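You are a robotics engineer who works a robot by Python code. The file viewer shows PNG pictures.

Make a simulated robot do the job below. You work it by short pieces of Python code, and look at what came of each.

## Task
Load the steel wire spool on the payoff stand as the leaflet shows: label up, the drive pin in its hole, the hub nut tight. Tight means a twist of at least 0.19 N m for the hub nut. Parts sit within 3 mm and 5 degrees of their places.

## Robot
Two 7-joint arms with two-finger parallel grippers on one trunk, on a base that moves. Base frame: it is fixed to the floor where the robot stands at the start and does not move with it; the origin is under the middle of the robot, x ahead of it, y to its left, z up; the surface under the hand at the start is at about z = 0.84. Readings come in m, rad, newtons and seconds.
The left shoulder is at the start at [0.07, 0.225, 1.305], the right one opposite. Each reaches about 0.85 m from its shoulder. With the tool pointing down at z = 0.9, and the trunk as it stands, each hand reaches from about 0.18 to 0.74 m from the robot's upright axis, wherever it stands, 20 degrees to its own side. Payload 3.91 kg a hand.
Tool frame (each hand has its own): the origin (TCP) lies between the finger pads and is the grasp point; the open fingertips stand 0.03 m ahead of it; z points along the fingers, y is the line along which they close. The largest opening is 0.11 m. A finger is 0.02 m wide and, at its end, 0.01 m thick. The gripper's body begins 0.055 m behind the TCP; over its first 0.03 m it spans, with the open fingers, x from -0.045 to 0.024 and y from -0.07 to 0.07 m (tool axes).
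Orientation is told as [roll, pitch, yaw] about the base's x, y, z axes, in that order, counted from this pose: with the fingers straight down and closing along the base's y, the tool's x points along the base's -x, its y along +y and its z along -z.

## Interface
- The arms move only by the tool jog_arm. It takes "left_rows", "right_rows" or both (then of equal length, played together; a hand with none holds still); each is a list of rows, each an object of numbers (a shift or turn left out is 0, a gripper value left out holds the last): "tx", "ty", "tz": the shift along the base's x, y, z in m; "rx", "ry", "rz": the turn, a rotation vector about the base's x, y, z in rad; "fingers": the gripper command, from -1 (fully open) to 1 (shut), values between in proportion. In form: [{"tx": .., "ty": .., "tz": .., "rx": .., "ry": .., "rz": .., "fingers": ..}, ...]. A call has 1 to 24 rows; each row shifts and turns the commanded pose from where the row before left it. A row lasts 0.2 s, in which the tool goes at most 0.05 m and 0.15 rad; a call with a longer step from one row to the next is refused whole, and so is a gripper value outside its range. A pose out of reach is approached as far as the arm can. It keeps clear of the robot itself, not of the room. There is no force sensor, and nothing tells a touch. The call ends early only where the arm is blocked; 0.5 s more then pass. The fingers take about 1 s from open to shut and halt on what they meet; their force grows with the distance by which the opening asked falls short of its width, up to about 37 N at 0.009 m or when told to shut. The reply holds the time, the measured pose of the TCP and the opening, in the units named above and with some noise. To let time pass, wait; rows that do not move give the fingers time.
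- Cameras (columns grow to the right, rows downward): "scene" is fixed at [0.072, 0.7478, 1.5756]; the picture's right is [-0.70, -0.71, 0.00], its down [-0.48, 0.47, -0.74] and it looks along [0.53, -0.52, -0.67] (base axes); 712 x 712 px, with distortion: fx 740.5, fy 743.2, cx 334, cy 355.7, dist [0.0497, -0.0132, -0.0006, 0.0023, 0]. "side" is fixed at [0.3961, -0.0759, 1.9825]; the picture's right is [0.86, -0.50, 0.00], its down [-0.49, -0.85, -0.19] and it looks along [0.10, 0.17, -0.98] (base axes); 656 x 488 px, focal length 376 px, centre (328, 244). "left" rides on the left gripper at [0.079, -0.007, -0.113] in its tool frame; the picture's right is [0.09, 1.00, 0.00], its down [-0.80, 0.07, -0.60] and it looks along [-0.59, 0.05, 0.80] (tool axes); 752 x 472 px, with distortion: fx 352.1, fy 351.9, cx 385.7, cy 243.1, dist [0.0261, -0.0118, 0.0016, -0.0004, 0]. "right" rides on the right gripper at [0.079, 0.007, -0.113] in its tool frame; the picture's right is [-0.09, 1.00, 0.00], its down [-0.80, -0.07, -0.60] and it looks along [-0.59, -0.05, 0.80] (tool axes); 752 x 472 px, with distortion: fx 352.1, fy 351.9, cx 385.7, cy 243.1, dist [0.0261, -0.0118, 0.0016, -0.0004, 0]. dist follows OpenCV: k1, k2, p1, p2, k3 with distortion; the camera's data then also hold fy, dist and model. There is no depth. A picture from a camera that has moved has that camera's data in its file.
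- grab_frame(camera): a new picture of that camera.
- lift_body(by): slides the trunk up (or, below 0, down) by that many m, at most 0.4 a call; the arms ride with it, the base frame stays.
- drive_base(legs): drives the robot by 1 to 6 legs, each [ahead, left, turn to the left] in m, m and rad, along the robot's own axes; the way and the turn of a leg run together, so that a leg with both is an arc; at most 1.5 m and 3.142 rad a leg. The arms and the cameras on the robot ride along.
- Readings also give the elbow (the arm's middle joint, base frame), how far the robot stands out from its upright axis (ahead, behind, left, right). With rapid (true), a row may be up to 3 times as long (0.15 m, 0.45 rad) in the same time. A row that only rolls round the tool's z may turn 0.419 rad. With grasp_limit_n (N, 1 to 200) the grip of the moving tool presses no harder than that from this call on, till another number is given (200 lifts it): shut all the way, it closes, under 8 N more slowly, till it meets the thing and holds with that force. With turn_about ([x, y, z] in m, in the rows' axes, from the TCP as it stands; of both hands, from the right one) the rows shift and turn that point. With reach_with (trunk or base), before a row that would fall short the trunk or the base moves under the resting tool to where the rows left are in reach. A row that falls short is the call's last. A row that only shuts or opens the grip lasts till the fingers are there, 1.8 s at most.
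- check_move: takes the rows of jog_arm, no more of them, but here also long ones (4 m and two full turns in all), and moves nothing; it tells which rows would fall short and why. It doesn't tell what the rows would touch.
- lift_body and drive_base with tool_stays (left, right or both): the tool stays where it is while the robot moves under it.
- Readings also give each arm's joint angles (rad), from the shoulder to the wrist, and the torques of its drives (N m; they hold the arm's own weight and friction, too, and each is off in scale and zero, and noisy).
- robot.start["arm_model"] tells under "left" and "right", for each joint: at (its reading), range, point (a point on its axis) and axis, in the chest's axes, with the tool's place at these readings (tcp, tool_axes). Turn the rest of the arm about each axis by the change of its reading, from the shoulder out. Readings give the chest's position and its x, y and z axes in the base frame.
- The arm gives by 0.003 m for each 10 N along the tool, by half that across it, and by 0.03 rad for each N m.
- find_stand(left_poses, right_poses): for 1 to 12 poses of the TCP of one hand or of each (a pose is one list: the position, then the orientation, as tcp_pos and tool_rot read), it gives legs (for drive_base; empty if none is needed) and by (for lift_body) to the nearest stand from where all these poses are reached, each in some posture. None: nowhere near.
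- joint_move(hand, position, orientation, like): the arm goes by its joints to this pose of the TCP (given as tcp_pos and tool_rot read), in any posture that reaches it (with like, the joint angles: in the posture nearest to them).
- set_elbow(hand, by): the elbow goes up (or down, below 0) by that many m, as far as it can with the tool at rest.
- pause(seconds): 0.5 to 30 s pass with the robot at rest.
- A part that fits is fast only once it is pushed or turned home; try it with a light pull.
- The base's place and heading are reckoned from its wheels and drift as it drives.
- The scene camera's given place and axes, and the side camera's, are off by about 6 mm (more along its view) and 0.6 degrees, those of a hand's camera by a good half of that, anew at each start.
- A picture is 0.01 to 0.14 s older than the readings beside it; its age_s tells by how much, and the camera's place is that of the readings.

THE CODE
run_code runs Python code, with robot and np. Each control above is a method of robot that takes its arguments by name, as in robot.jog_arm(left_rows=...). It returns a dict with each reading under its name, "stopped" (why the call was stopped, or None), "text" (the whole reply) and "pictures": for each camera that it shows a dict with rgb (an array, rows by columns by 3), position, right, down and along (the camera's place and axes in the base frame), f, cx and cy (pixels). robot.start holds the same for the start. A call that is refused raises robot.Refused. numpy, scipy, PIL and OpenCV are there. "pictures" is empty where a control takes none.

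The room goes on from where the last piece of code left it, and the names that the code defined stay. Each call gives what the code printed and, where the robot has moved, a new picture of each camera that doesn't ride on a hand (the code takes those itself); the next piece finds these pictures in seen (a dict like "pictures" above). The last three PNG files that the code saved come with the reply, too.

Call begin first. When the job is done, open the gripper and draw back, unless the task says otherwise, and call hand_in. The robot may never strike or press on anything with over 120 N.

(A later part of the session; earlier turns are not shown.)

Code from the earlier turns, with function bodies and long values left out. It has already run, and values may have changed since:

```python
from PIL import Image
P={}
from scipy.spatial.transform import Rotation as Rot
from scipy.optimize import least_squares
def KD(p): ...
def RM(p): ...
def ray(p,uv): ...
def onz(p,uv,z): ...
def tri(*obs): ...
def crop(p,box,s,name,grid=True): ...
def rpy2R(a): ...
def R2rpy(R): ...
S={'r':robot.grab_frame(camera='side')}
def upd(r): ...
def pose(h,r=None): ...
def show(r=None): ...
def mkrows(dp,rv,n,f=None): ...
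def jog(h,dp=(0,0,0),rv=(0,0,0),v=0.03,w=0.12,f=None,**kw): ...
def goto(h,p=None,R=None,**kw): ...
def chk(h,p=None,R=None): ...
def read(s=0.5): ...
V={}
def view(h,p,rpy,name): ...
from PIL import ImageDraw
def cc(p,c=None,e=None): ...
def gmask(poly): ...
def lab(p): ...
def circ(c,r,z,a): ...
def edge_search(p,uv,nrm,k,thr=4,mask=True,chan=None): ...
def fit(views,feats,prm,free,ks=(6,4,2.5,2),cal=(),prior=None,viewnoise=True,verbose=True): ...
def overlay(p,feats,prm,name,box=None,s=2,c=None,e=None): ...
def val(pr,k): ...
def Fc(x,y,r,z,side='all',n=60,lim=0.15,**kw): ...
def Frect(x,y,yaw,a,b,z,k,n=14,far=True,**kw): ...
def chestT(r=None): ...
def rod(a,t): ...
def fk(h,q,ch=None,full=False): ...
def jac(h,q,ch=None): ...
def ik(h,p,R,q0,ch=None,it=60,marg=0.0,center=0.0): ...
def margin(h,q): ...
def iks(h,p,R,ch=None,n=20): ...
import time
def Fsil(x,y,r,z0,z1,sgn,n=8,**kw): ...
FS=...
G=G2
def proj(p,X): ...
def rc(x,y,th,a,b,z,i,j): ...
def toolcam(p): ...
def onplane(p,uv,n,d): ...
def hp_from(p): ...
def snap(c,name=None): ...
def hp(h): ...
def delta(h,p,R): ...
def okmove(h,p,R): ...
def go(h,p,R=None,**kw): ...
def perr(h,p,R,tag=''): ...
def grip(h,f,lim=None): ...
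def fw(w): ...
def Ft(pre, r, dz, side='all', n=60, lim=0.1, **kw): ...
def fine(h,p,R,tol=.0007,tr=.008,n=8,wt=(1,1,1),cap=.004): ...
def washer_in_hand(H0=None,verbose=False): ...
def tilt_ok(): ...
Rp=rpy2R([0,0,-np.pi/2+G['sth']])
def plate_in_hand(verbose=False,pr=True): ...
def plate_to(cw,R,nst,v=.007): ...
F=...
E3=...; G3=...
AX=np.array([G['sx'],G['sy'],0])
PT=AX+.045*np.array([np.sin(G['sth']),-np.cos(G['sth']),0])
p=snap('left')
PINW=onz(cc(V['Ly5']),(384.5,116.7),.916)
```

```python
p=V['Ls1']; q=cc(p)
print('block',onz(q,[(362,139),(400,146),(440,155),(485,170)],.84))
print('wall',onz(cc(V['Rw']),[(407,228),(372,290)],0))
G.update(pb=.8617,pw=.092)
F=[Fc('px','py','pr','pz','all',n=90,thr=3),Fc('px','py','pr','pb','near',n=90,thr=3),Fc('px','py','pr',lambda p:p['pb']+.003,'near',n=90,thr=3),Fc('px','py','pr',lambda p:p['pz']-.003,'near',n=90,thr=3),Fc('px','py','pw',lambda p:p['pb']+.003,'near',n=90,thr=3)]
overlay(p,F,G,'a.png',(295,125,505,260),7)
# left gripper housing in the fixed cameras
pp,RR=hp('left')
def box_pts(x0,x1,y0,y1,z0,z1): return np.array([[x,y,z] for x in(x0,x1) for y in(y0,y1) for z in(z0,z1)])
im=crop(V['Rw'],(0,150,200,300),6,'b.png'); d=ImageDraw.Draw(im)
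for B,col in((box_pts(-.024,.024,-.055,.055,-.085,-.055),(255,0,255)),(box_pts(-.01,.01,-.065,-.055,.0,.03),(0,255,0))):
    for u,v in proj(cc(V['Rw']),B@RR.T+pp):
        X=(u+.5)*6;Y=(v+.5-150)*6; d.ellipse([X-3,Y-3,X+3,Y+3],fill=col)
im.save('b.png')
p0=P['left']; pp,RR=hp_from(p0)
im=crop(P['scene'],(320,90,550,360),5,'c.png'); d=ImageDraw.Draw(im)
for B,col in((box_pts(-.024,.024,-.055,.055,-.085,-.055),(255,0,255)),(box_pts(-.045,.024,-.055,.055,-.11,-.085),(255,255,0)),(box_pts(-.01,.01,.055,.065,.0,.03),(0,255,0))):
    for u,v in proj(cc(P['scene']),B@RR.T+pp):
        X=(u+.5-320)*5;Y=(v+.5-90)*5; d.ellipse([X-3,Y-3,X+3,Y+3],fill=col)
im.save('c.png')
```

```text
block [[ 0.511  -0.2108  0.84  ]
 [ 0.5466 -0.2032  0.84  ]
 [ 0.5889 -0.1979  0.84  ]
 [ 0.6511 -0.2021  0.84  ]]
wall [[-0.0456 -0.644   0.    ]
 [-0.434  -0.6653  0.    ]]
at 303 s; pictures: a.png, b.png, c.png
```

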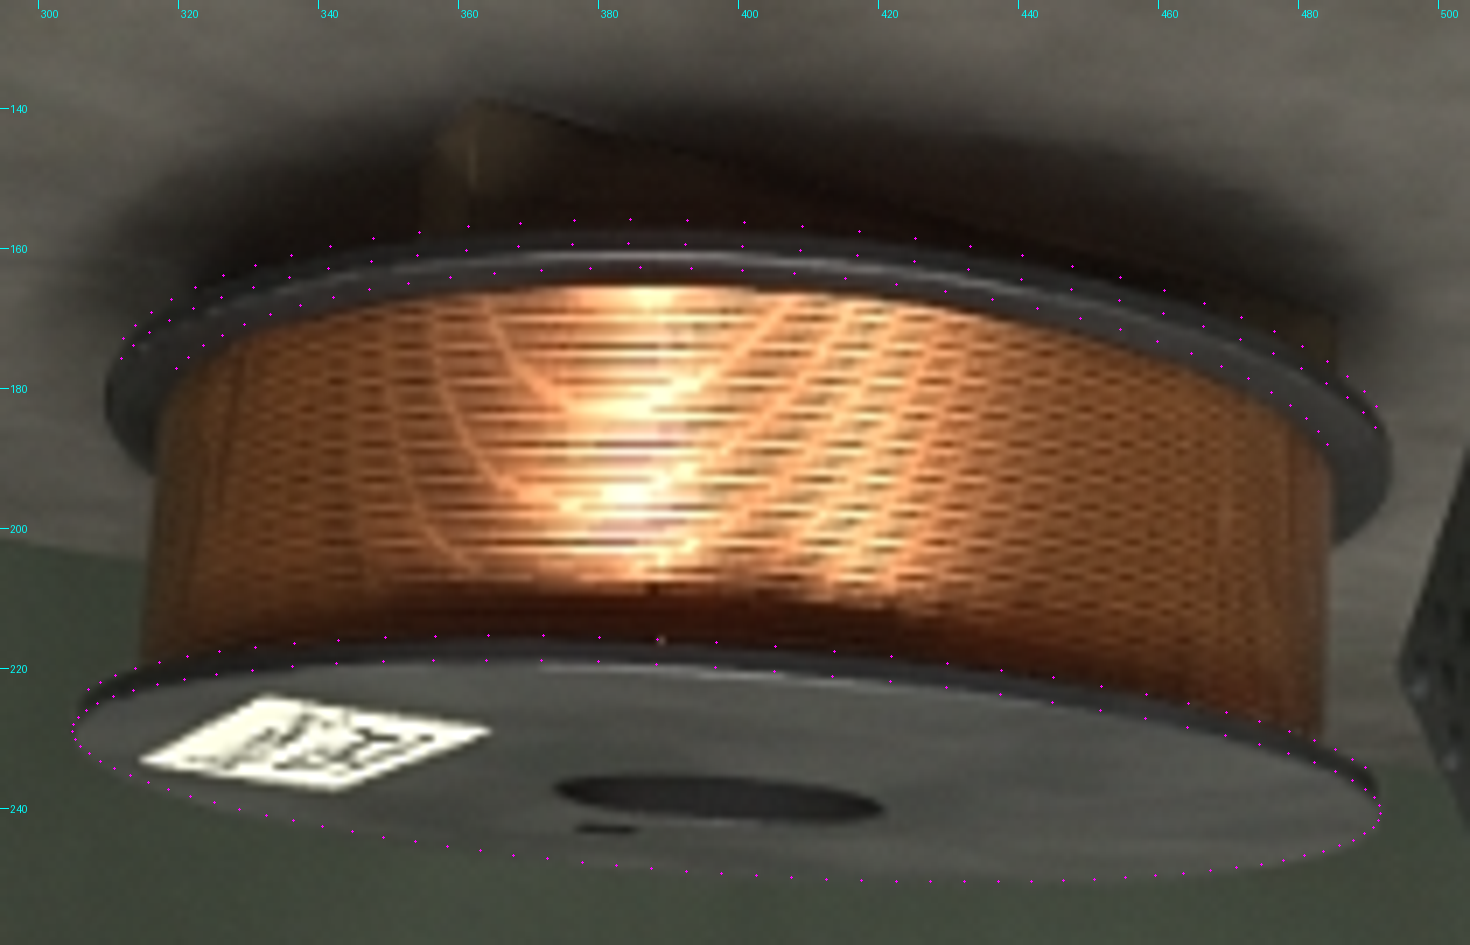

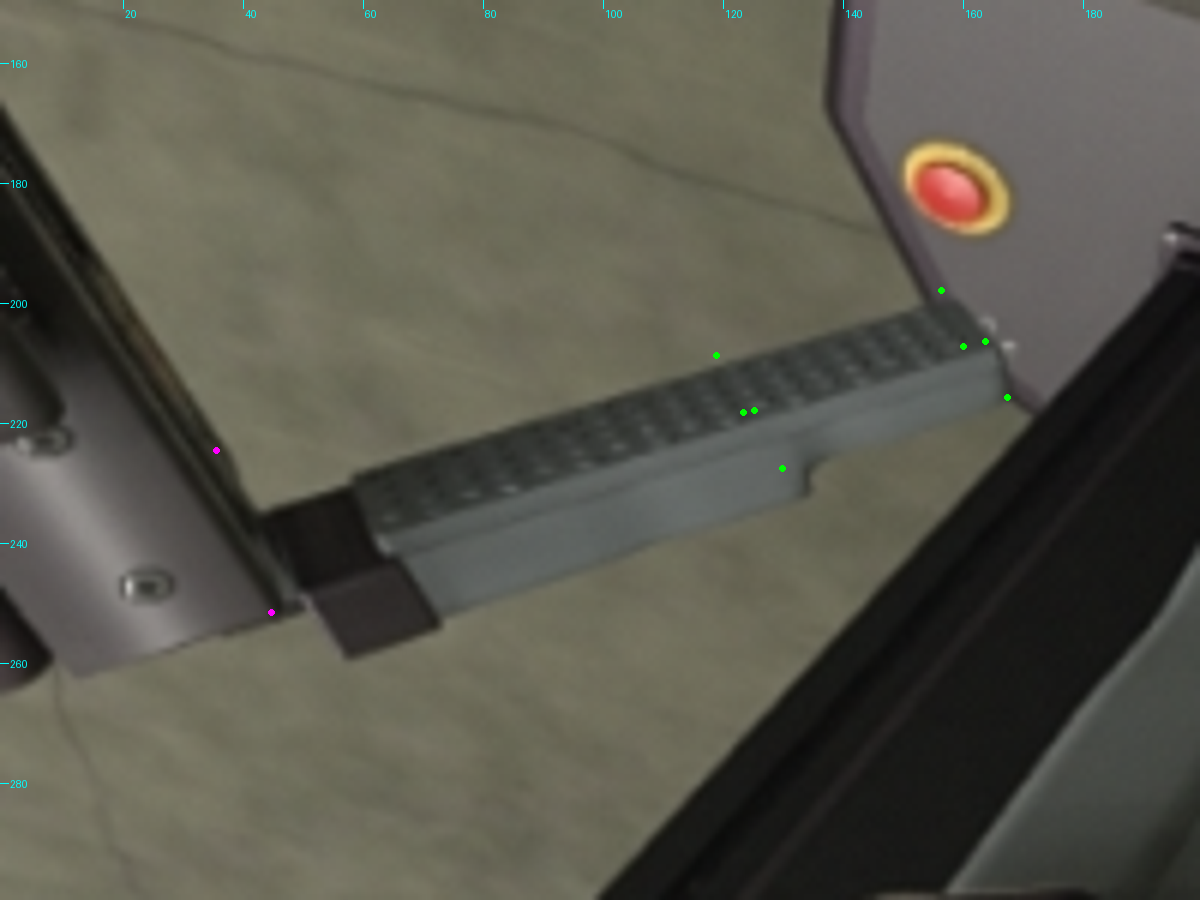

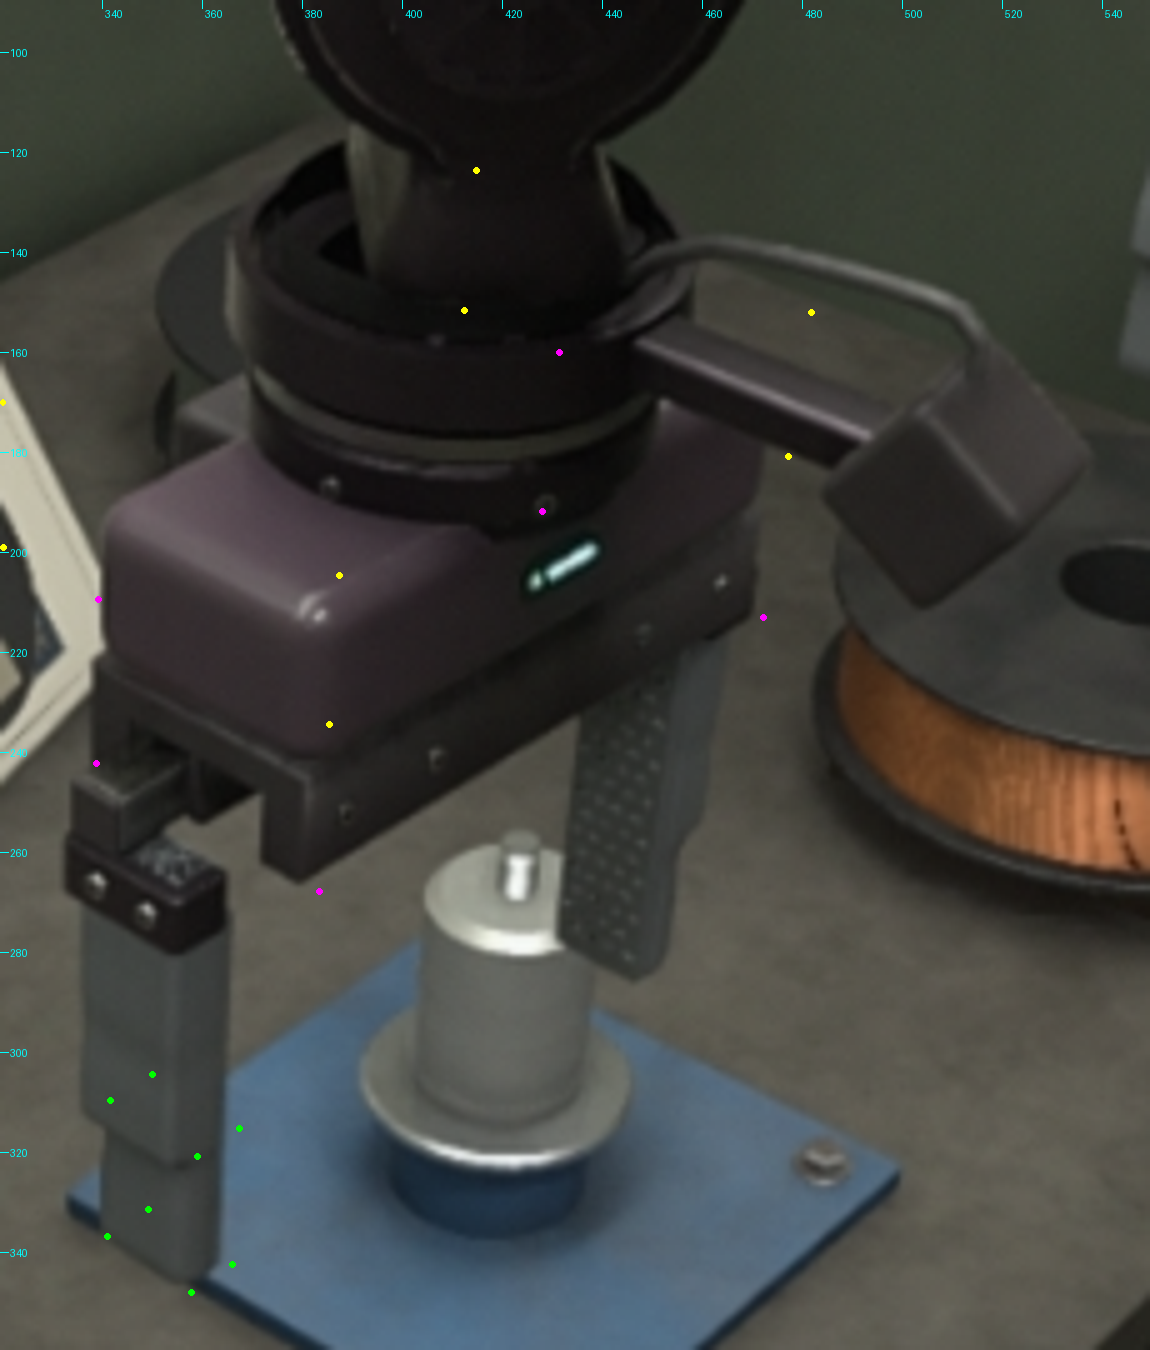

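```python
Z=np.array([0,0,1.])
def Rz(a): return rod(Z,a)
TH=.0545
def grasp_frame(h,phi,al,cam,s=None):
    # pose of TCP relative to the spool's bottom centre, when clamped
    u=Rz(phi)@np.array([0,1. if h=='left' else -1.,0]); d=-u*np.cos(al)-Z*np.sin(al); n=-u*np.sin(al)+Z*np.cos(al)
    if s is None: s=min(.024,.0055/np.sin(al))
    u1=(s+TH*np.sin(al))/np.cos(al); w=u1*np.sin(al)+TH*np.cos(al)
    p=u*.1+d*(s-.03)+n*w/2
    y=n; x=np.cross(y,d)
    if x[0]*cam<0: x=-x;y=-y   # cam=-1: camera toward the robot
    return p,np.c_[x,y,d],w,d,n
LF=np.array([[0.7479,0.3175,0.843],[0.8719,-0.0809,0.843],[0.8918,0.3635,1.1036]])
lu=(LF[1]-LF[0]);lL=np.linalg.norm(lu);lu/=lL; lv=LF[2]-LF[0];lv-=lu*(lv@lu);lH=np.linalg.norm(lv);lv/=lH
def dcyl(X,c,r,z):
    a=np.hypot(X[:,0]-c[0],X[:,1]-c[1])-r; b=X[:,2]-z
    return np.where((a<0)&(b<0),np.maximum(a,b),np.hypot(np.maximum(a,0),np.maximum(b,0)))
def envd(X,parts=False):
    a=(0.4235-0.0575*X[:,1])-X[:,0]; b=X[:,2]-.84
    tab=np.where((a<0)&(b<0),np.maximum(a,b),np.hypot(np.maximum(a,0),np.maximum(b,0)))
    wall=X[:,1]-(-.641+.0575*X[:,0])
    sp=np.minimum.reduce([dcyl(X,AX,.025,.956),dcyl(X,AX,.006,.972),dcyl(X,AX,.06,.916)])
    Y=X-LF[0]; cu=np.clip(Y@lu,0,lL);cv=np.clip(Y@lv,0,lH); lf=np.linalg.norm(Y-np.outer(cu,lu)-np.outer(cv,lv),axis=1)
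    al=dcyl(X,(.8846,-.2457),.1,.917)
    D=np.array([tab,wall,sp,lf,al]); return D if parts else D.min(0)
def spheres(h,q,ch):
    p,R,pts,axs=fk(h,q,ch,True); X=[];r=[]
    X+= [pts[1],(pts[1]+pts[3])/2]; r+=[.075,.06]
    for s in(-1,1): X.append(pts[3]+s*axs[3]*.03); r.append(.065)
    for f in(.25,.5,.75): X.append(pts[3]+(pts[4]-pts[3])*f); r.append(.05)
    for j in(4,5):
        for s in(-1,1): X.append(pts[j]+s*axs[j]*.02); r.append(.047)
    X.append(pts[6]); r.append(.04)
    X.append(p+R@[.085,0,-.12]); r.append(.028)
    return np.array(X),np.array(r),p,R,pts
def chest(b,dz): return np.array([b[0],b[1],1.304+dz])+Rz(b[2])@[.004,0,0],Rz(b[2])
C0=np.array([G['px'],G['py'],.8625]); C1=np.array([G['sx'],G['sy'],.9015])
def cost_arm(h,q,ch,tp,tR,marg=.35,cl=.035):
    X,r,p,R,pts=spheres(h,q,ch)
    e=np.r_[(p-tp)*300,Rot.from_matrix(R@tR.T).as_rotvec()*60]
    m=np.maximum(0,marg-margin(h,q))*4
    c=np.maximum(0,cl-(envd(X)-r))*60
    # keep the elbow out of the trunk
    el=ch[1].T@(pts[3]-ch[0]); k=np.maximum(0,.25-np.hypot(el[0],el[1]))*30
    return np.r_[e,m,c,k,np.maximum(0,.7-q[3])*3]
def report(h,q,ch,tp,tR):
    X,r,p,R,pts=spheres(h,q,ch); D=envd(X,True)-r
    print('  ',h,np.round(q,2),'marg %.2f'%margin(h,q).min(),'err %.4f'%np.linalg.norm(p-tp),'clear tab,wall,sp,lf,al',np.round(D.min(1),3),'elb',np.round(pts[3],2))
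def solve(phi,al,cam,x0,drive=True):
    gf={h:grasp_frame(h,phi,al,cam[i]) for i,h in enumerate(('left','right'))}
    def res(x):
        ch=chest(x[:3],x[3]); out=[]
        for i,h in enumerate(('left','right')):
            out.append(cost_arm(h,x[4+7*i:11+7*i],ch,C0+gf[h][0],gf[h][1]))
        out.append([np.maximum(0,x[0]-.17)*50,np.maximum(0,-.27-x[1])*50,x[2]*.2,x[3]*.3])
        return np.concatenate(out)
    s=least_squares(res,x0,max_nfev=60); return s,gf
t0=time.time()
SOL={}
for phi in(-.25,0,.25):
  for al in(.3,.5):
    best=None
    for cam in((-1,-1),):
      for q0 in([.8,.6,-1.,1.2,-.5,.5,0],[1.6,.6,-1.8,1.2,-.2,.8,0]):
        for j7 in(-1.5,1.5):
            q=np.array(q0);q[6]=j7
            s,gf=solve(phi,al,cam,np.r_[.05,-.2,phi,-.1,q,q])
            if best is None or s.cost<best[0].cost: best=(s,gf)
    s,gf=best; x=s.x; SOL[phi,al]=x; print('phi',phi,'al',al,'cost %.2f'%s.cost,'base',x[:4],'t',round(time.time()-t0))
    for i,h in enumerate(('left','right')): report(h,x[4+7*i:11+7*i],chest(x[:3],x[3]),C0+gf[h][0],gf[h][1])
```

```text
phi -0.25 al 0.3 cost 5.89 base [ 0.1704  0.0152 -0.2542  0.099 ] t 4
   left [ 0.61  0.16 -0.95  0.65 -0.96  0.51  1.47] marg 0.50 err 0.0033 clear tab,wall,sp,lf,al [ 0.06   0.522 -0.003  0.15   0.177] elb [0.48 0.2  1.17]
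   right [ 0.81  0.67 -1.81  0.6  -0.03  1.42  2.22] marg 0.56 err 0.0008 clear tab,wall,sp,lf,al [0.054 0.026 0.439 0.5   0.292] elb [ 0.31 -0.43  1.23]
phi -0.25 al 0.5 cost 0.36 base [ 0.1708 -0.0361 -0.3324  0.1562] t 8
   left [ 0.42  0.19 -0.45  0.66 -1.15  0.05  1.17] marg 0.32 err 0.0005 clear tab,wall,sp,lf,al [0.087 0.512 0.022 0.173 0.179] elb [0.46 0.15 1.2 ]
   right [ 0.88  0.52 -1.99  0.66 -0.05  1.13  2.23] marg 0.58 err 0.0001 clear tab,wall,sp,lf,al [0.086 0.033 0.431 0.496 0.286] elb [ 0.31 -0.46  1.28]
phi 0 al 0.3 cost 19.21 base [-0.0955 -0.1619  0.0906 -0.3744] t 12
   left [ 1.71  0.05 -1.59  0.43 -0.86  1.19  2.45] marg 0.39 err 0.0060 clear tab,wall,sp,lf,al [ 0.056  0.529 -0.029  0.225  0.228] elb [0.25 0.09 0.97]
   right [ 1.83  0.53 -2.03  0.46 -1.16  1.66  2.04] marg 0.31 err 0.0018 clear tab,wall,sp,lf,al [0.056 0.014 0.451 0.471 0.249] elb [ 0.27 -0.49  0.99]
phi 0 al 0.5 cost 3.76 base [ 0.17   -0.0325  0.1165  0.1647] t 17
   left [ 0.65 -0.06 -1.45  0.61 -0.56  0.45  1.8 ] marg 0.35 err 0.0026 clear tab,wall,sp,lf,al [0.09  0.52  0.003 0.234 0.226] elb [0.4  0.18 1.23]
   right [ 0.63  0.85 -1.69  0.62 -0.35  1.3   1.79] marg 0.58 err 0.0005 clear tab,wall,sp,lf,al [0.086 0.029 0.442 0.468 0.246] elb [ 0.41 -0.45  1.29]
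phi 0.25 al 0.3 cost 5.10 base [ 0.0833 -0.1107  0.339  -0.0028] t 22
   left [ 0.81  0.18 -1.47  1.17 -0.4   0.39  2.19] marg 0.58 err 0.0028 clear tab,wall,sp,lf,al [0.056 0.509 0.005 0.28  0.275] elb [0.27 0.23 1.1 ]
   right [ 1.05  0.95 -1.97  0.66 -1.12  1.66  1.23] marg 0.34 err 0.0012 clear tab,wall,sp,lf,al [0.056 0.018 0.447 0.435 0.196] elb [ 0.45 -0.47  1.2 ]
phi 0.25 al 0.5 cost 0.09 base [ 0.1629 -0.0605  0.1481  0.0741] t 31
   left [ 0.81  0.33 -1.77  1.41 -0.09  0.07  2.36] marg 0.64 err 0.0004 clear tab,wall,sp,lf,al [0.087 0.501 0.03  0.296 0.268] elb [0.39 0.28 1.18]
   right [ 0.96  0.86 -1.84  0.7  -1.12  1.3   1.19] marg 0.35 err 0.0000 clear tab,wall,sp,lf,al [0.086 0.035 0.438 0.435 0.202] elb [ 0.46 -0.46  1.25]
at 303 s; pictures: none, as the robot has not moved
```

```python
def grasp_frame(h,phi,al,cam=-1,psi=0.,s=None):
    sg=1. if h=='left' else -1.
    u=Rz(phi)@np.array([0,sg,0]); ub=Rz(sg*psi)@u      # ub: from the contact back along the hand
    d=-ub*np.cos(al)-Z*np.sin(al); n=-ub*np.sin(al)+Z*np.cos(al)
    if s is None: s=min(.024,.006/np.sin(al))
    u1=(s+TH*np.sin(al))/np.cos(al); w=u1*np.sin(al)+TH*np.cos(al)
    y=n; x=np.cross(y,d)
    if x[0]*cam<0: x=-x;y=-y
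    lat=np.cross(Z,ub); lat=lat*np.sign(lat[0])       # toward the back
    p=u*.1+d*(s-.03)+n*w/2-lat*np.clip(psi*.1,-.01,.01)
    return p,np.c_[x,y,d],w,d,n,ub
def solve2(phi,al,psi,x0,place=True):
    gf={h:grasp_frame(h,phi,al,-1,psi) for h in('left','right')}
    wp=[C0]+([C1+[0,0,.03]] if place else [])
    def res(x):
        ch=chest(x[:3],x[3]); out=[]; j=4
        for Cc in wp:
            for h in('left','right'):
                out.append(cost_arm(h,x[j:j+7],ch,Cc+gf[h][0]+gf[h][5]*.02,gf[h][1])); j+=7
        if place: out.append((x[4:18]-x[18:32])*.15)
        out.append([np.maximum(0,x[0]-.22)*50,np.maximum(0,-.25-x[1])*50,x[2]*.2,x[3]*.3,np.maximum(0,x[3]-.1)*50])
        return np.concatenate(out)
    s=least_squares(res,x0,max_nfev=50); x=s.x
    print('phi',phi,'al',al,'psi',psi,'cost %.2f'%s.cost,'base',x[:4]); j=4
    for Cc in wp:
        for h in('left','right'):
            report(h,x[j:j+7],chest(x[:3],x[3]),Cc+gf[h][0]+gf[h][5]*.02,gf[h][1]); j+=7
    return x
x0=SOL[.25,.5]; SOL2={}
t0=time.time()
for phi,al,psi in((.25,.5,0),(.45,.5,0),(.45,.38,0),(.15,.38,.3),(.25,.38,.2),(.1,.45,.3),(.0,.38,.45),(.15,.5,.2)):
    SOL2[phi,al,psi]=solve2(phi,al,psi,np.r_[x0,x0[4:]])
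print(time.time()-t0)
```

```text
phi 0.25 al 0.5 psi 0 cost 1.58 base [ 0.1153 -0.0477  0.2456  0.0122]
   left [ 1.    0.23 -1.79  1.4  -0.2   0.11  2.5 ] marg 0.50 err 0.0009 clear tab,wall,sp,lf,al [0.087 0.519 0.025 0.299 0.282] elb [0.36 0.29 1.15]
   right [ 1.16  0.98 -2.11  0.7  -1.07  1.52  1.25] marg 0.39 err 0.0014 clear tab,wall,sp,lf,al [0.086 0.017 0.455 0.446 0.21 ] elb [ 0.45 -0.44  1.23]
   left [ 1.22  0.97 -1.77  1.6  -0.41  0.65  2.35] marg 0.65 err 0.0000 clear tab,wall,sp,lf,al [0.155 0.744 0.173 0.249 0.516] elb [0.24 0.46 1.25]
   right [ 1.02  0.99 -1.45  1.55 -0.67  0.65  2.18] marg 0.80 err 0.0000 clear tab,wall,sp,lf,al [0.155 0.104 0.173 0.269 0.147] elb [ 0.45 -0.45  1.22]
phi 0.45 al 0.5 psi 0 cost 0.07 base [ 0.22   -0.026   0.4449  0.0358]
   left [ 0.43  0.2  -1.54  1.59 -0.24 -0.28  2.01] marg 0.60 err 0.0000 clear tab,wall,sp,lf,al [0.086 0.491 0.058 0.339 0.312] elb [0.28 0.3  1.07]
   right [ 0.91  1.29 -2.03  0.93 -1.12  1.45  0.93] marg 0.35 err 0.0002 clear tab,wall,sp,lf,al [0.086 0.032 0.415 0.405 0.161] elb [ 0.57 -0.42  1.27]
   left [ 0.65  1.01 -1.28  1.93 -0.55  0.27  2.19] marg 0.58 err 0.0000 clear tab,wall,sp,lf,al [0.155 0.761 0.173 0.29  0.528] elb [0.18 0.47 1.21]
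   right [ 1.06  1.34 -1.75  1.84 -0.46  0.7   2.1 ] marg 0.68 err 0.0000 clear tab,wall,sp,lf,al [0.155 0.106 0.173 0.224 0.117] elb [ 0.57 -0.43  1.29]
phi 0.45 al 0.38 psi 0 cost 0.62 base [ 0.2201 -0.1124  0.4742  0.0993]
   left [ 0.62  0.31 -1.84  1.42  0.04  0.16  2.15] marg 0.72 err 0.0000 clear tab,wall,sp,lf,al [0.068 0.498 0.043 0.334 0.317] elb [0.29 0.26 1.16]
   right [ 0.61  1.01 -1.75  0.7  -1.12  1.51  0.92] marg 0.34 err 0.0009 clear tab,wall,sp,lf,al [0.068 0.021 0.453 0.405 0.154] elb [ 0.58 -0.46  1.26]
   left [ 0.96  0.95 -1.82  1.54 -0.18  0.73  2.21] marg 0.74 err 0.0000 clear tab,wall,sp,lf,al [0.137 0.674 0.172 0.283 0.533] elb [0.21 0.4  1.29]
   right [ 0.5   0.98 -1.15  1.52 -0.64  0.66  1.9 ] marg 0.82 err 0.0000 clear tab,wall,sp,lf,al [0.137 0.089 0.172 0.211 0.094] elb [ 0.58 -0.45  1.25]
phi 0.15 al 0.38 psi 0.3 cost 2.86 base [ 0.0619  0.0993  0.1721 -0.1108]
   left [ 0.93 -0.06 -1.49  1.31 -0.22 -0.24  2.54] marg 0.35 err 0.0000 clear tab,wall,sp,lf,al [0.066 0.502 0.035 0.311 0.302] elb [0.34 0.34 1.02]
   right [ 1.31  1.26 -2.07  0.69 -0.41  1.7   2.1 ] marg 0.31 err 0.0022 clear tab,wall,sp,lf,al [0.069 0.008 0.403 0.491 0.271] elb [ 0.32 -0.37  1.16]
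   left [ 0.98  0.89 -1.27  1.91 -0.44  0.14  2.65] marg 0.35 err 0.0001 clear tab,wall,sp,lf,al [0.134 0.823 0.169 0.266 0.525] elb [0.23 0.58 1.09]
   right [ 1.35  1.45 -1.7   1.82 -0.33  0.75  2.58] marg 0.42 err 0.0001 clear tab,wall,sp,lf,al [0.135 0.165 0.169 0.325 0.204] elb [ 0.27 -0.39  1.18]
phi 0.25 al 0.38 psi 0.2 cost 4.00 base [ 0.1097  0.0524  0.2488 -0.0509]
   left [ 0.85  0.04 -1.67  1.43 -0.07 -0.21  2.48] marg 0.44 err 0.0000 clear tab,wall,sp,lf,al [0.067 0.5   0.042 0.323 0.31 ] elb [0.34 0.33 1.05]
   right [ 1.2   1.21 -2.19  0.7  -0.68  1.76  1.62] marg 0.25 err 0.0027 clear tab,wall,sp,lf,al [0.069 0.004 0.41  0.471 0.242] elb [ 0.41 -0.39  1.2 ]
   left [ 1.05  0.98 -1.58  1.94 -0.23  0.24  2.56] marg 0.44 err 0.0000 clear tab,wall,sp,lf,al [0.135 0.822 0.17  0.274 0.529] elb [0.22 0.56 1.16]
   right [ 0.94  1.4  -1.42  1.79 -0.39  0.79  2.36] marg 0.64 err 0.0000 clear tab,wall,sp,lf,al [0.137 0.134 0.17  0.294 0.163] elb [ 0.36 -0.42  1.21]
phi 0.1 al 0.45 psi 0.3 cost 1.45 base [ 0.0584  0.0921  0.1135 -0.0653]
   left [ 0.84 -0.02 -1.39  1.23 -0.32 -0.19  2.41] marg 0.38 err 0.0001 clear tab,wall,sp,lf,al [0.079 0.505 0.033 0.306 0.292] elb [0.33 0.32 1.04]
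   right [ 1.21  1.18 -1.98  0.7  -0.38  1.55  2.13] marg 0.45 err 0.0015 clear tab,wall,sp,lf,al [0.079 0.016 0.446 0.496 0.277] elb [ 0.3  -0.38  1.18]
   left [ 0.94  0.92 -1.26  1.83 -0.49  0.19  2.57] marg 0.43 err 0.0000 clear tab,wall,sp,lf,al [0.148 0.826 0.17  0.26  0.52 ] elb [0.24 0.57 1.13]
   right [ 1.1   1.31 -1.48  1.77 -0.41  0.61  2.51] marg 0.49 err 0.0000 clear tab,wall,sp,lf,al [0.148 0.162 0.17  0.338 0.219] elb [ 0.27 -0.4   1.2 ]
phi 0.0 al 0.38 psi 0.45 cost 0.47 base [-0.0341  0.0419  0.0404 -0.0545]
   left [ 0.88  0.04 -1.26  0.98 -0.32  0.05  2.35] marg 0.44 err 0.0008 clear tab,wall,sp,lf,al [0.069 0.501 0.027 0.306 0.29 ] elb [0.26 0.27 1.06]
   right [ 1.04  1.01 -1.65  0.7  -0.1   1.27  2.55] marg 0.45 err 0.0004 clear tab,wall,sp,lf,al [0.066 0.03  0.432 0.516 0.308] elb [ 0.21 -0.42  1.16]
   left [ 0.88  0.85 -1.11  1.45 -0.54  0.4   2.44] marg 0.56 err 0.0000 clear tab,wall,sp,lf,al [0.136 0.823 0.165 0.253 0.518] elb [0.19 0.49 1.12]
   right [ 1.06  0.97 -1.44  1.57 -0.25  0.36  2.65] marg 0.35 err 0.0000 clear tab,wall,sp,lf,al [0.134 0.149 0.165 0.368 0.257] elb [ 0.22 -0.41  1.16]
phi 0.15 al 0.5 psi 0.2 cost 1.56 base [ 0.0867  0.0673  0.138  -0.0333]
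   left [ 0.91  0.05 -1.57  1.3  -0.27 -0.16  2.51] marg 0.45 err 0.0000 clear tab,wall,sp,lf,al [0.086 0.507 0.035 0.306 0.289] elb [0.36 0.32 1.09]
   right [ 1.24  1.12 -2.13  0.7  -0.59  1.57  1.83] marg 0.44 err 0.0016 clear tab,wall,sp,lf,al [0.086 0.015 0.451 0.482 0.258] elb [ 0.36 -0.39  1.21]
   left [ 1.07  0.98 -1.51  1.85 -0.41  0.26  2.55] marg 0.45 err 0.0000 clear tab,wall,sp,lf,al [0.155 0.829 0.172 0.261 0.518] elb [0.25 0.56 1.18]
   right [ 1.14  1.26 -1.56  1.74 -0.48  0.64  2.39] marg 0.61 err 0.0000 clear tab,wall,sp,lf,al [0.155 0.146 0.172 0.32  0.2  ] elb [ 0.33 -0.41  1.22]
45.16064667701721
at 303 s; pictures: none, as the robot has not moved
```

```python
go('left',[.42,.10,1.06],rpy2R([0,-0.8,-1.15]))
go('left',[.40,.25,1.08],rpy2R([0,-0.8,-1.5]))
for pit in(-.3,-.5,-.7):
    print(pit,okmove('left',[.40,.25,1.08],rpy2R([0,pit,-2.5])))
go('left',[.42,.25,1.10],rpy2R([0,-0.6,-2.5])); read(); show()
p=snap('left'); V['Lt']=p
im=Image.fromarray(p['rgb']); d=ImageDraw.Draw(im)
for z in(.8,.9,1.0,1.1,1.2):
    for u,v in proj(cc(p),circ((0.002,0),.15,z,np.linspace(0,6.28,40))): d.ellipse([u-1,v-1,u+1,v+1],fill=(255,0,255))
    u,v=proj(cc(p),[0.13,0.075,z]); d.text((u,v),str(z),fill=(0,255,255))
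im.resize((1504,944)).save('a.png')
```

```text
-0.3 True
-0.5 True
-0.7 True
left [0.4221 0.2472 1.1   ] [ 0.    -0.597 -2.502] w 0.1098 q [2.119, 0.813, -2.285, 1.637, -1.419, 0.925, -0.29] tau [15.44, -2.65, 7.45, -2.38, -0.23, 0.51, -0.02] elb [0.2627, 0.4315, 1.408]
right [ 0.5844 -0.2418  1.1007] [-0.002 -0.004 -2.598] w 0.1101 q [2.039, 0.517, -2.199, 1.309, -1.306, 0.485, -1.386] tau [17.59, -2.58, 5.64, -3.0, 0.09, 0.02, 0.13] elb [0.3156, -0.3597, 1.4143]
t 310.0 stopped None base [0.0022, 0.0007, -0.001] chest [0.0062, -0.0001, 1.3038]
at 310 s; pictures: scene, side, a.png
```

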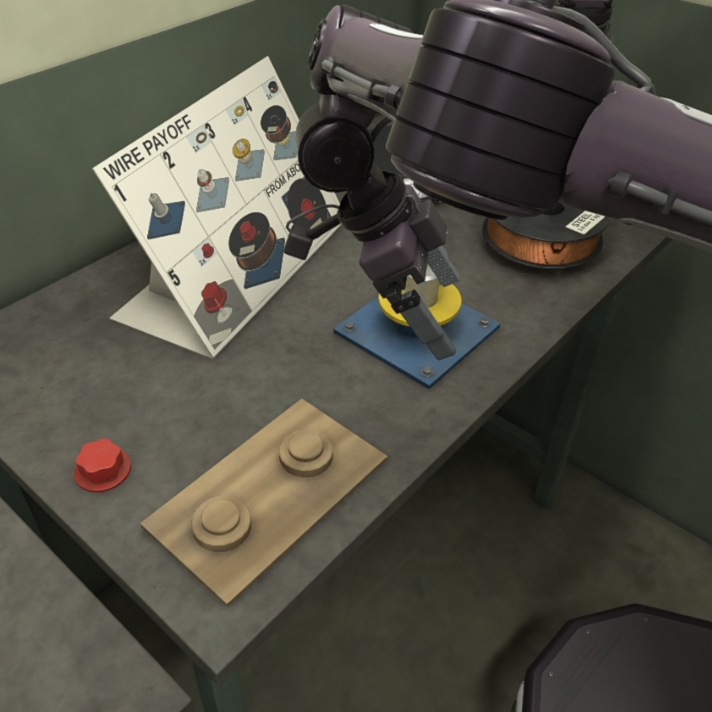

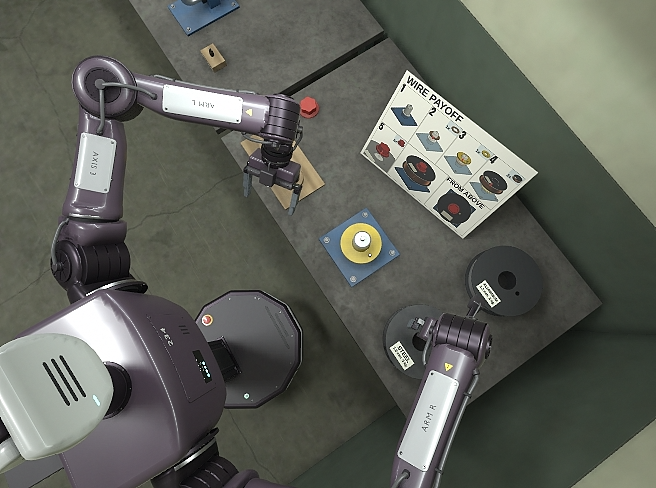

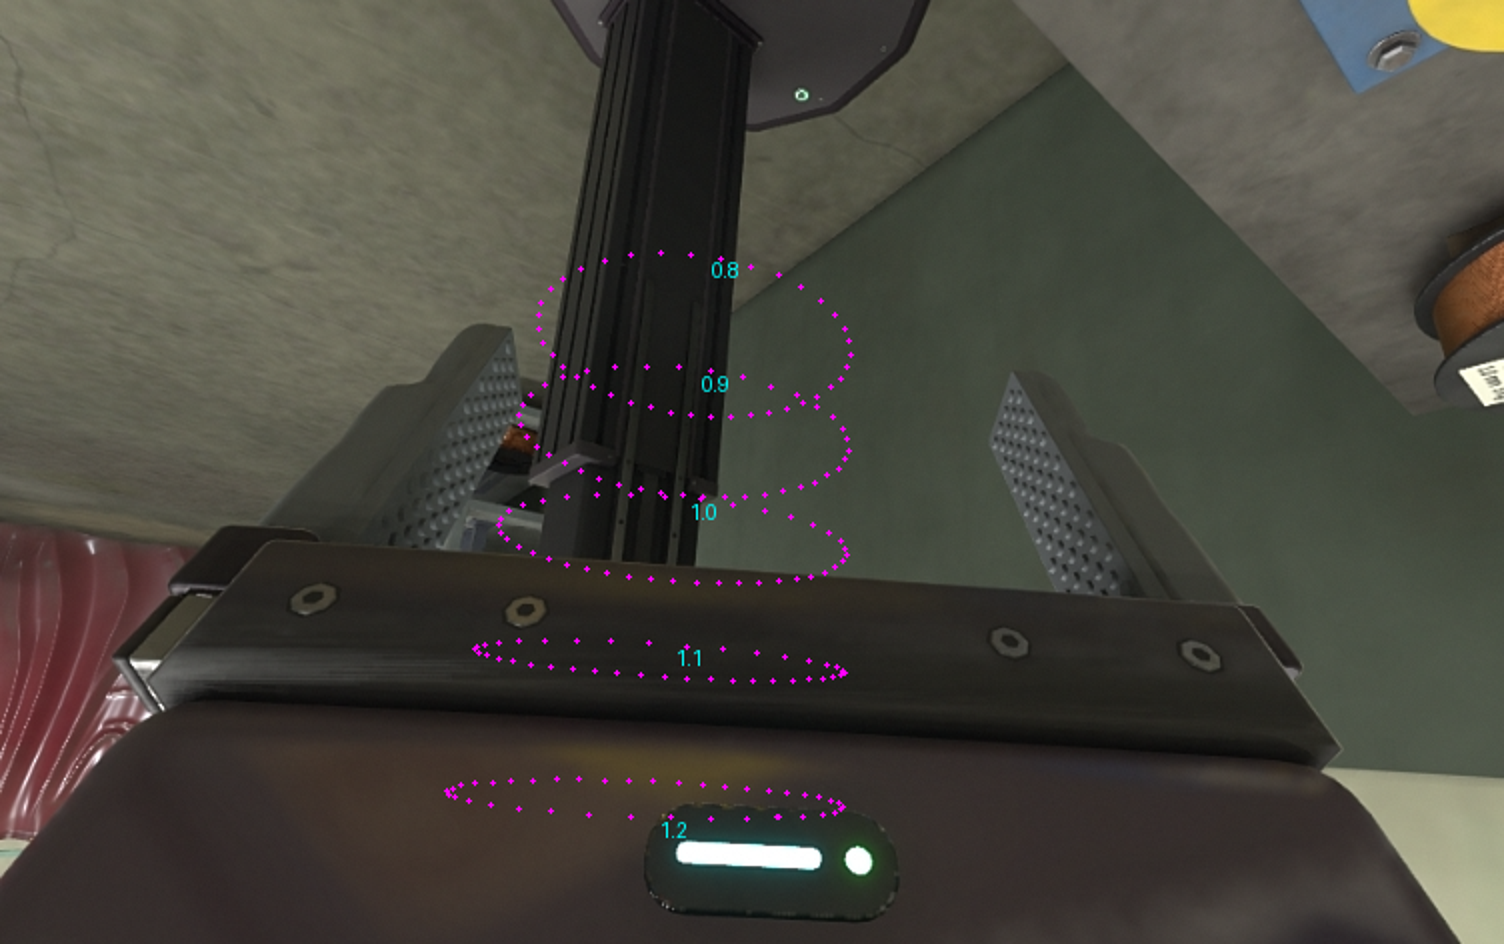

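```python
def torsod(X,ch):
    Y=(X-ch[0])@ch[1]; lo=np.array([-.17,-.16,-.22]);hi=np.array([.16,.16,.4])
    a=np.linalg.norm(np.maximum(0,np.maximum(lo-Y,Y-hi)),axis=1)
    lo=np.array([-.14,-.08,-1.3]);hi=np.array([.02,.08,0]); b=np.linalg.norm(np.maximum(0,np.maximum(lo-Y,Y-hi)),axis=1)
    return np.minimum(a,b)
def cost_arm(h,q,ch,tp,tR,marg=.4,cl=.035):
    X,r,p,R,pts=spheres(h,q,ch)
    e=np.r_[(p-tp)*300,Rot.from_matrix(R@tR.T).as_rotvec()*60]
    m=np.maximum(0,marg-margin(h,q))*4
    c=np.maximum(0,cl-(envd(X)-r))*60
    k=np.maximum(0,.05-(torsod(X,ch)-r))[2:]*40
    return np.r_[e,m,c,k,np.maximum(0,.75-q[3])*3]
def report(h,q,ch,tp=None,tR=None):
    X,r,p,R,pts=spheres(h,q,ch); D=envd(X,True)-r
    print('  ',h,np.round(q,2),'marg %.2f'%margin(h,q).min(),'' if tp is None else 'err %.4f'%np.linalg.norm(p-tp),'clear tab,wall,sp,lf,al',np.round(D.min(1),3),'torso %.3f'%(torsod(X,ch)-r)[2:].min(),'elb',np.round(pts[3],2))
x0=SOL2[.45,.5,0]; SOL3={}
for phi,al,psi in((.35,.48,0),(.45,.45,0),(.55,.42,0),(.65,.38,0),(.4,.42,.1)):
    SOL3[phi,al,psi]=solve2(phi,al,psi,x0)
```

```text
phi 0.35 al 0.48 psi 0 cost 0.70 base [ 0.2062 -0.0436  0.3043  0.0736]
   left [ 0.6   0.29 -1.66  1.49 -0.14 -0.05  2.15] marg 0.69 err 0.0000 clear tab,wall,sp,lf,al [0.083 0.508 0.036 0.314 0.298] torso 0.066 elb [0.34 0.3  1.14]
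   right [ 0.87  1.06 -1.94  0.76 -1.07  1.44  1.06] marg 0.40 err 0.0010 clear tab,wall,sp,lf,al [0.083 0.022 0.453 0.431 0.187] torso 0.253 elb [ 0.53 -0.44  1.27]
   left [ 0.82  1.09 -1.57  1.77 -0.36  0.49  2.17] marg 0.74 err 0.0000 clear tab,wall,sp,lf,al [0.152 0.744 0.173 0.269 0.524] torso 0.165 elb [0.24 0.47 1.27]
   right [ 0.86  1.08 -1.53  1.67 -0.52  0.63  2.06] marg 0.85 err 0.0000 clear tab,wall,sp,lf,al [0.152 0.095 0.173 0.246 0.127] torso 0.192 elb [ 0.53 -0.45  1.27]
phi 0.45 al 0.45 psi 0 cost 0.23 base [ 0.2201 -0.0853  0.4884  0.1   ]
   left [ 0.41  0.26 -1.53  1.42 -0.24  0.01  1.92] marg 0.66 err 0.0000 clear tab,wall,sp,lf,al [0.079 0.494 0.048 0.335 0.315] torso 0.056 elb [0.25 0.25 1.13]
   right [ 0.56  1.1  -1.68  0.75 -1.07  1.43  0.96] marg 0.40 err 0.0005 clear tab,wall,sp,lf,al [0.079 0.027 0.45  0.409 0.162] torso 0.259 elb [ 0.58 -0.44  1.27]
   left [ 0.68  0.92 -1.37  1.6  -0.55  0.53  2.01] marg 0.91 err 0.0000 clear tab,wall,sp,lf,al [0.148 0.7   0.173 0.287 0.531] torso 0.195 elb [0.18 0.4  1.25]
   right [ 0.54  1.1  -1.24  1.61 -0.57  0.64  1.95] marg 0.90 err 0.0000 clear tab,wall,sp,lf,al [0.148 0.096 0.173 0.217 0.109] torso 0.208 elb [ 0.58 -0.44  1.28]
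phi 0.55 al 0.42 psi 0 cost 0.04 base [ 0.22   -0.1498  0.4419  0.1   ]
   left [ 0.33  0.47 -1.47  1.55 -0.14  0.06  1.92] marg 0.87 err 0.0000 clear tab,wall,sp,lf,al [0.074 0.479 0.066 0.36  0.33 ] torso 0.078 elb [0.22 0.23 1.14]
   right [ 0.74  1.   -1.76  0.83 -1.07  1.32  1.06] marg 0.40 err 0.0001 clear tab,wall,sp,lf,al [0.074 0.033 0.446 0.396 0.148] torso 0.244 elb [ 0.59 -0.49  1.27]
   left [ 0.59  1.07 -1.32  1.58 -0.43  0.64  2.05] marg 0.93 err 0.0000 clear tab,wall,sp,lf,al [0.143 0.637 0.173 0.305 0.536] torso 0.212 elb [0.16 0.35 1.27]
   right [ 0.71  0.79 -1.26  1.36 -0.8   0.65  1.85] marg 0.67 err 0.0000 clear tab,wall,sp,lf,al [0.143 0.1   0.173 0.188 0.093] torso 0.198 elb [ 0.6  -0.44  1.24]
phi 0.65 al 0.38 psi 0 cost 0.02 base [ 0.1854 -0.1777  0.391   0.1   ]
   left [ 0.32  0.51 -1.46  1.54  0.    0.1   1.98] marg 0.91 err 0.0000 clear tab,wall,sp,lf,al [0.068 0.461 0.088 0.386 0.345] torso 0.087 elb [0.2  0.21 1.15]
   right [ 0.95  0.82 -2.17  0.75 -0.33  1.52  1.73] marg 0.40 err 0.0000 clear tab,wall,sp,lf,al [0.068 0.035 0.439 0.377 0.125] torso 0.218 elb [ 0.57 -0.49  1.27]
   left [ 0.54  1.11 -1.32  1.55 -0.24  0.68  2.17] marg 0.83 err 0.0000 clear tab,wall,sp,lf,al [0.137 0.612 0.172 0.323 0.54 ] torso 0.227 elb [0.14 0.33 1.28]
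   right [ 1.08  0.51 -1.81  1.   -0.49  1.02  2.06] marg 0.76 err 0.0000 clear tab,wall,sp,lf,al [0.137 0.141 0.172 0.162 0.073] torso 0.173 elb [ 0.61 -0.39  1.27]
phi 0.4 al 0.42 psi 0.1 cost 1.85 base [ 0.1681 -0.0372  0.3226  0.0291]
   left [ 0.48  0.27 -1.52  1.57 -0.1  -0.18  2.09] marg 0.67 err 0.0000 clear tab,wall,sp,lf,al [0.074 0.487 0.057 0.349 0.323] torso 0.050 elb [0.28 0.3  1.07]
   right [ 1.01  1.08 -2.12  0.75 -1.06  1.62  1.1 ] marg 0.39 err 0.0017 clear tab,wall,sp,lf,al [0.074 0.013 0.458 0.434 0.19 ] torso 0.257 elb [ 0.51 -0.43  1.24]
   left [ 0.65  1.1  -1.33  1.89 -0.33  0.36  2.27] marg 0.62 err 0.0000 clear tab,wall,sp,lf,al [0.143 0.753 0.172 0.295 0.534] torso 0.140 elb [0.17 0.47 1.22]
   right [ 0.93  1.17 -1.55  1.69 -0.46  0.72  2.17] marg 0.82 err 0.0000 clear tab,wall,sp,lf,al [0.143 0.094 0.172 0.253 0.125] torso 0.197 elb [ 0.5  -0.45  1.25]
at 310 s; pictures: none, as the robot has not moved
```

```python
PHI,AL=.55,.42; XS=SOL3[.55,.42,0]; BT=np.array([.22,-.15,.44])
GF={h:grasp_frame(h,PHI,AL) for h in('left','right')}
for h in GF: print(h,GF[h][0],GF[h][2],R2rpy(GF[h][1]))
go('left',[.42,.25,1.10],rpy2R([0,-0.6,-1.5]))
r=upd(robot.lift_body(by=0.10)); show()
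r=upd(robot.drive_base(legs=[[0,0,0.44]])); show(); print(r['stands out'])
chF=chest(BT,.10); RDY={}
for i,h in enumerate(('left','right')):
    q=XS[4+7*i:11+7*i].copy()
    for k in range(1,7):
        q,e=ik(h,C0+GF[h][0]+GF[h][5]*.02+Z*.025*k,GF[h][1],q,chF,marg=.25)
    print(e); report(h,q,chF); RDY[h]=q
    q0=np.array(S['r'][h+'_joint angles'])
    for f in np.linspace(0,1,7):
        qq=q0+(q-q0)*f; print(np.round(fk(h,qq)[0],3),end=''); report(h,qq,chestT())
```

```text
left [-0.0525  0.0856  0.0365] 0.06625860562861148 [-1.1508  0.      0.55  ]
right [ 0.0525 -0.0856  0.0365] 0.06625860562861148 [1.1508 0.     0.55  ]
left [0.4188 0.2477 1.199 ] [ 0.    -0.604 -1.503] w 0.1098 q [2.114, 1.403, -2.093, 2.047, -1.11, 0.527, 0.824] tau [10.59, -4.23, 9.04, -0.46, 0.79, 0.5, -0.02] elb [0.1317, 0.5164, 1.4304]
right [ 0.5841 -0.2415  1.1986] [-0.002 -0.004 -2.598] w 0.1101 q [2.035, 0.517, -2.201, 1.307, -1.302, 0.485, -1.386] tau [17.88, -1.42, 5.66, -2.76, -0.06, 0.09, 0.07] elb [0.3144, -0.3597, 1.5148]
t 313.8 stopped None base [0.0022, 0.0007, -0.001] chest [0.007, 0.0002, 1.4044]
left [0.2727 0.4011 1.1994] [ 0.002 -0.602 -1.065] w 0.1098 q [2.115, 1.405, -2.093, 2.049, -1.112, 0.527, 0.824] tau [10.14, -4.47, 8.35, -0.73, 0.77, 0.49, -0.11] elb [-0.1019, 0.5236, 1.4309]
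right [0.6313 0.03   1.1989] [-0.001 -0.004 -2.158] w 0.1101 q [2.035, 0.515, -2.201, 1.307, -1.304, 0.485, -1.386] tau [18.18, -2.6, 5.69, -2.69, 0.08, 0.01, 0.11] elb [0.4384, -0.1938, 1.5148]
t 315.7 stopped None base [0.0006, -0.0021, 0.439] chest [0.0062, 0.0015, 1.405]
[0.681, 0.265, 0.588, 0.44]
4.10807031662452e-06
   left [ 0.43  0.62 -1.38  2.04 -0.28 -0.26  2.12] marg 0.47  clear tab,wall,sp,lf,al [0.224 0.479 0.168 0.428 0.373] torso 0.029 elb [0.22 0.27 1.17]
[0.271 0.398 1.201]   left [ 2.12  1.4  -2.09  2.05 -1.11  0.53  0.82] marg 0.35  clear tab,wall,sp,lf,al [0.426 0.799 0.58  0.648 0.91 ] torso 0.229 elb [-0.1   0.52  1.43]
[0.293 0.359 1.149]   left [ 1.83  1.27 -1.97  2.05 -0.97  0.4   1.04] marg 0.47  clear tab,wall,sp,lf,al [0.377 0.799 0.512 0.596 0.846] torso 0.215 elb [-0.06  0.53  1.43]
[0.308 0.297 1.099]   left [ 1.55  1.14 -1.85  2.05 -0.83  0.27  1.26] marg 0.47  clear tab,wall,sp,lf,al [0.328 0.799 0.438 0.55  0.778] torso 0.193 elb [-0.01  0.53  1.4 ]
[0.313 0.217 1.06 ]   left [ 1.27  1.01 -1.74  2.05 -0.69  0.13  1.47] marg 0.47  clear tab,wall,sp,lf,al [0.294 0.799 0.37  0.524 0.715] torso 0.161 elb [0.02 0.52 1.35]
[0.309 0.13  1.039]   left [ 0.99  0.88 -1.62  2.05 -0.56  0.    1.69] marg 0.47  clear tab,wall,sp,lf,al [0.278 0.799 0.323 0.522 0.665] torso 0.120 elb [0.03 0.5  1.29]
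[0.304 0.049 1.038]   left [ 0.71  0.75 -1.5   2.04 -0.42 -0.13  1.9 ] marg 0.47  clear tab,wall,sp,lf,al [0.272 0.726 0.302 0.543 0.633] torso 0.077 elb [0.03 0.47 1.23]
[ 0.302 -0.012  1.049]   left [ 0.43  0.62 -1.38  2.04 -0.28 -0.26  2.12] marg 0.47  clear tab,wall,sp,lf,al [0.28  0.64  0.304 0.572 0.617] torso 0.029 elb [0.   0.42 1.18]
4.4814601647743393e-05
   right [ 0.84  1.47 -1.49  1.44 -1.22  1.14  1.25] marg 0.25  clear tab,wall,sp,lf,al [ 0.224 -0.039  0.479  0.448  0.223] torso 0.298 elb [ 0.54 -0.58  1.37]
[0.63  0.026 1.2  ]   right [ 2.04  0.52 -2.2   1.31 -1.3   0.48 -1.39] marg 0.16  clear tab,wall,sp,lf,al [0.452 0.345 0.327 0.329 0.459] torso 0.172 elb [ 0.44 -0.19  1.51]
[0.583 0.008 1.134]   right [ 1.84  0.67 -2.08  1.33 -1.29  0.59 -0.95] marg 0.18  clear tab,wall,sp,lf,al [0.364 0.307 0.252 0.289 0.366] torso 0.207 elb [ 0.45 -0.23  1.46]
[ 0.54  -0.019  1.089]   right [ 1.64  0.83 -1.96  1.35 -1.27  0.7  -0.51] marg 0.19  clear tab,wall,sp,lf,al [0.278 0.267 0.194 0.284 0.267] torso 0.233 elb [ 0.45 -0.27  1.41]
[ 0.503 -0.056  1.06 ]   right [ 1.44  0.99 -1.84  1.37 -1.26  0.81 -0.07] marg 0.21  clear tab,wall,sp,lf,al [0.212 0.226 0.194 0.319 0.219] torso 0.252 elb [ 0.43 -0.32  1.37]
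[ 0.473 -0.103  1.044]   right [ 1.24  1.15 -1.73  1.4  -1.25  0.92  0.37] marg 0.22  clear tab,wall,sp,lf,al [0.182 0.186 0.231 0.36  0.248] torso 0.270 elb [ 0.39 -0.36  1.35]
[ 0.449 -0.158  1.04 ]   right [ 1.04  1.31 -1.61  1.42 -1.23  1.03  0.81] marg 0.24  clear tab,wall,sp,lf,al [0.19  0.151 0.276 0.404 0.251] torso 0.286 elb [ 0.36 -0.4   1.35]
[ 0.428 -0.217  1.049]   right [ 0.84  1.47 -1.49  1.44 -1.22  1.14  1.25] marg 0.25  clear tab,wall,sp,lf,al [0.224 0.123 0.341 0.467 0.288] torso 0.298 elb [ 0.32 -0.43  1.37]
at 316 s; pictures: scene, side
```

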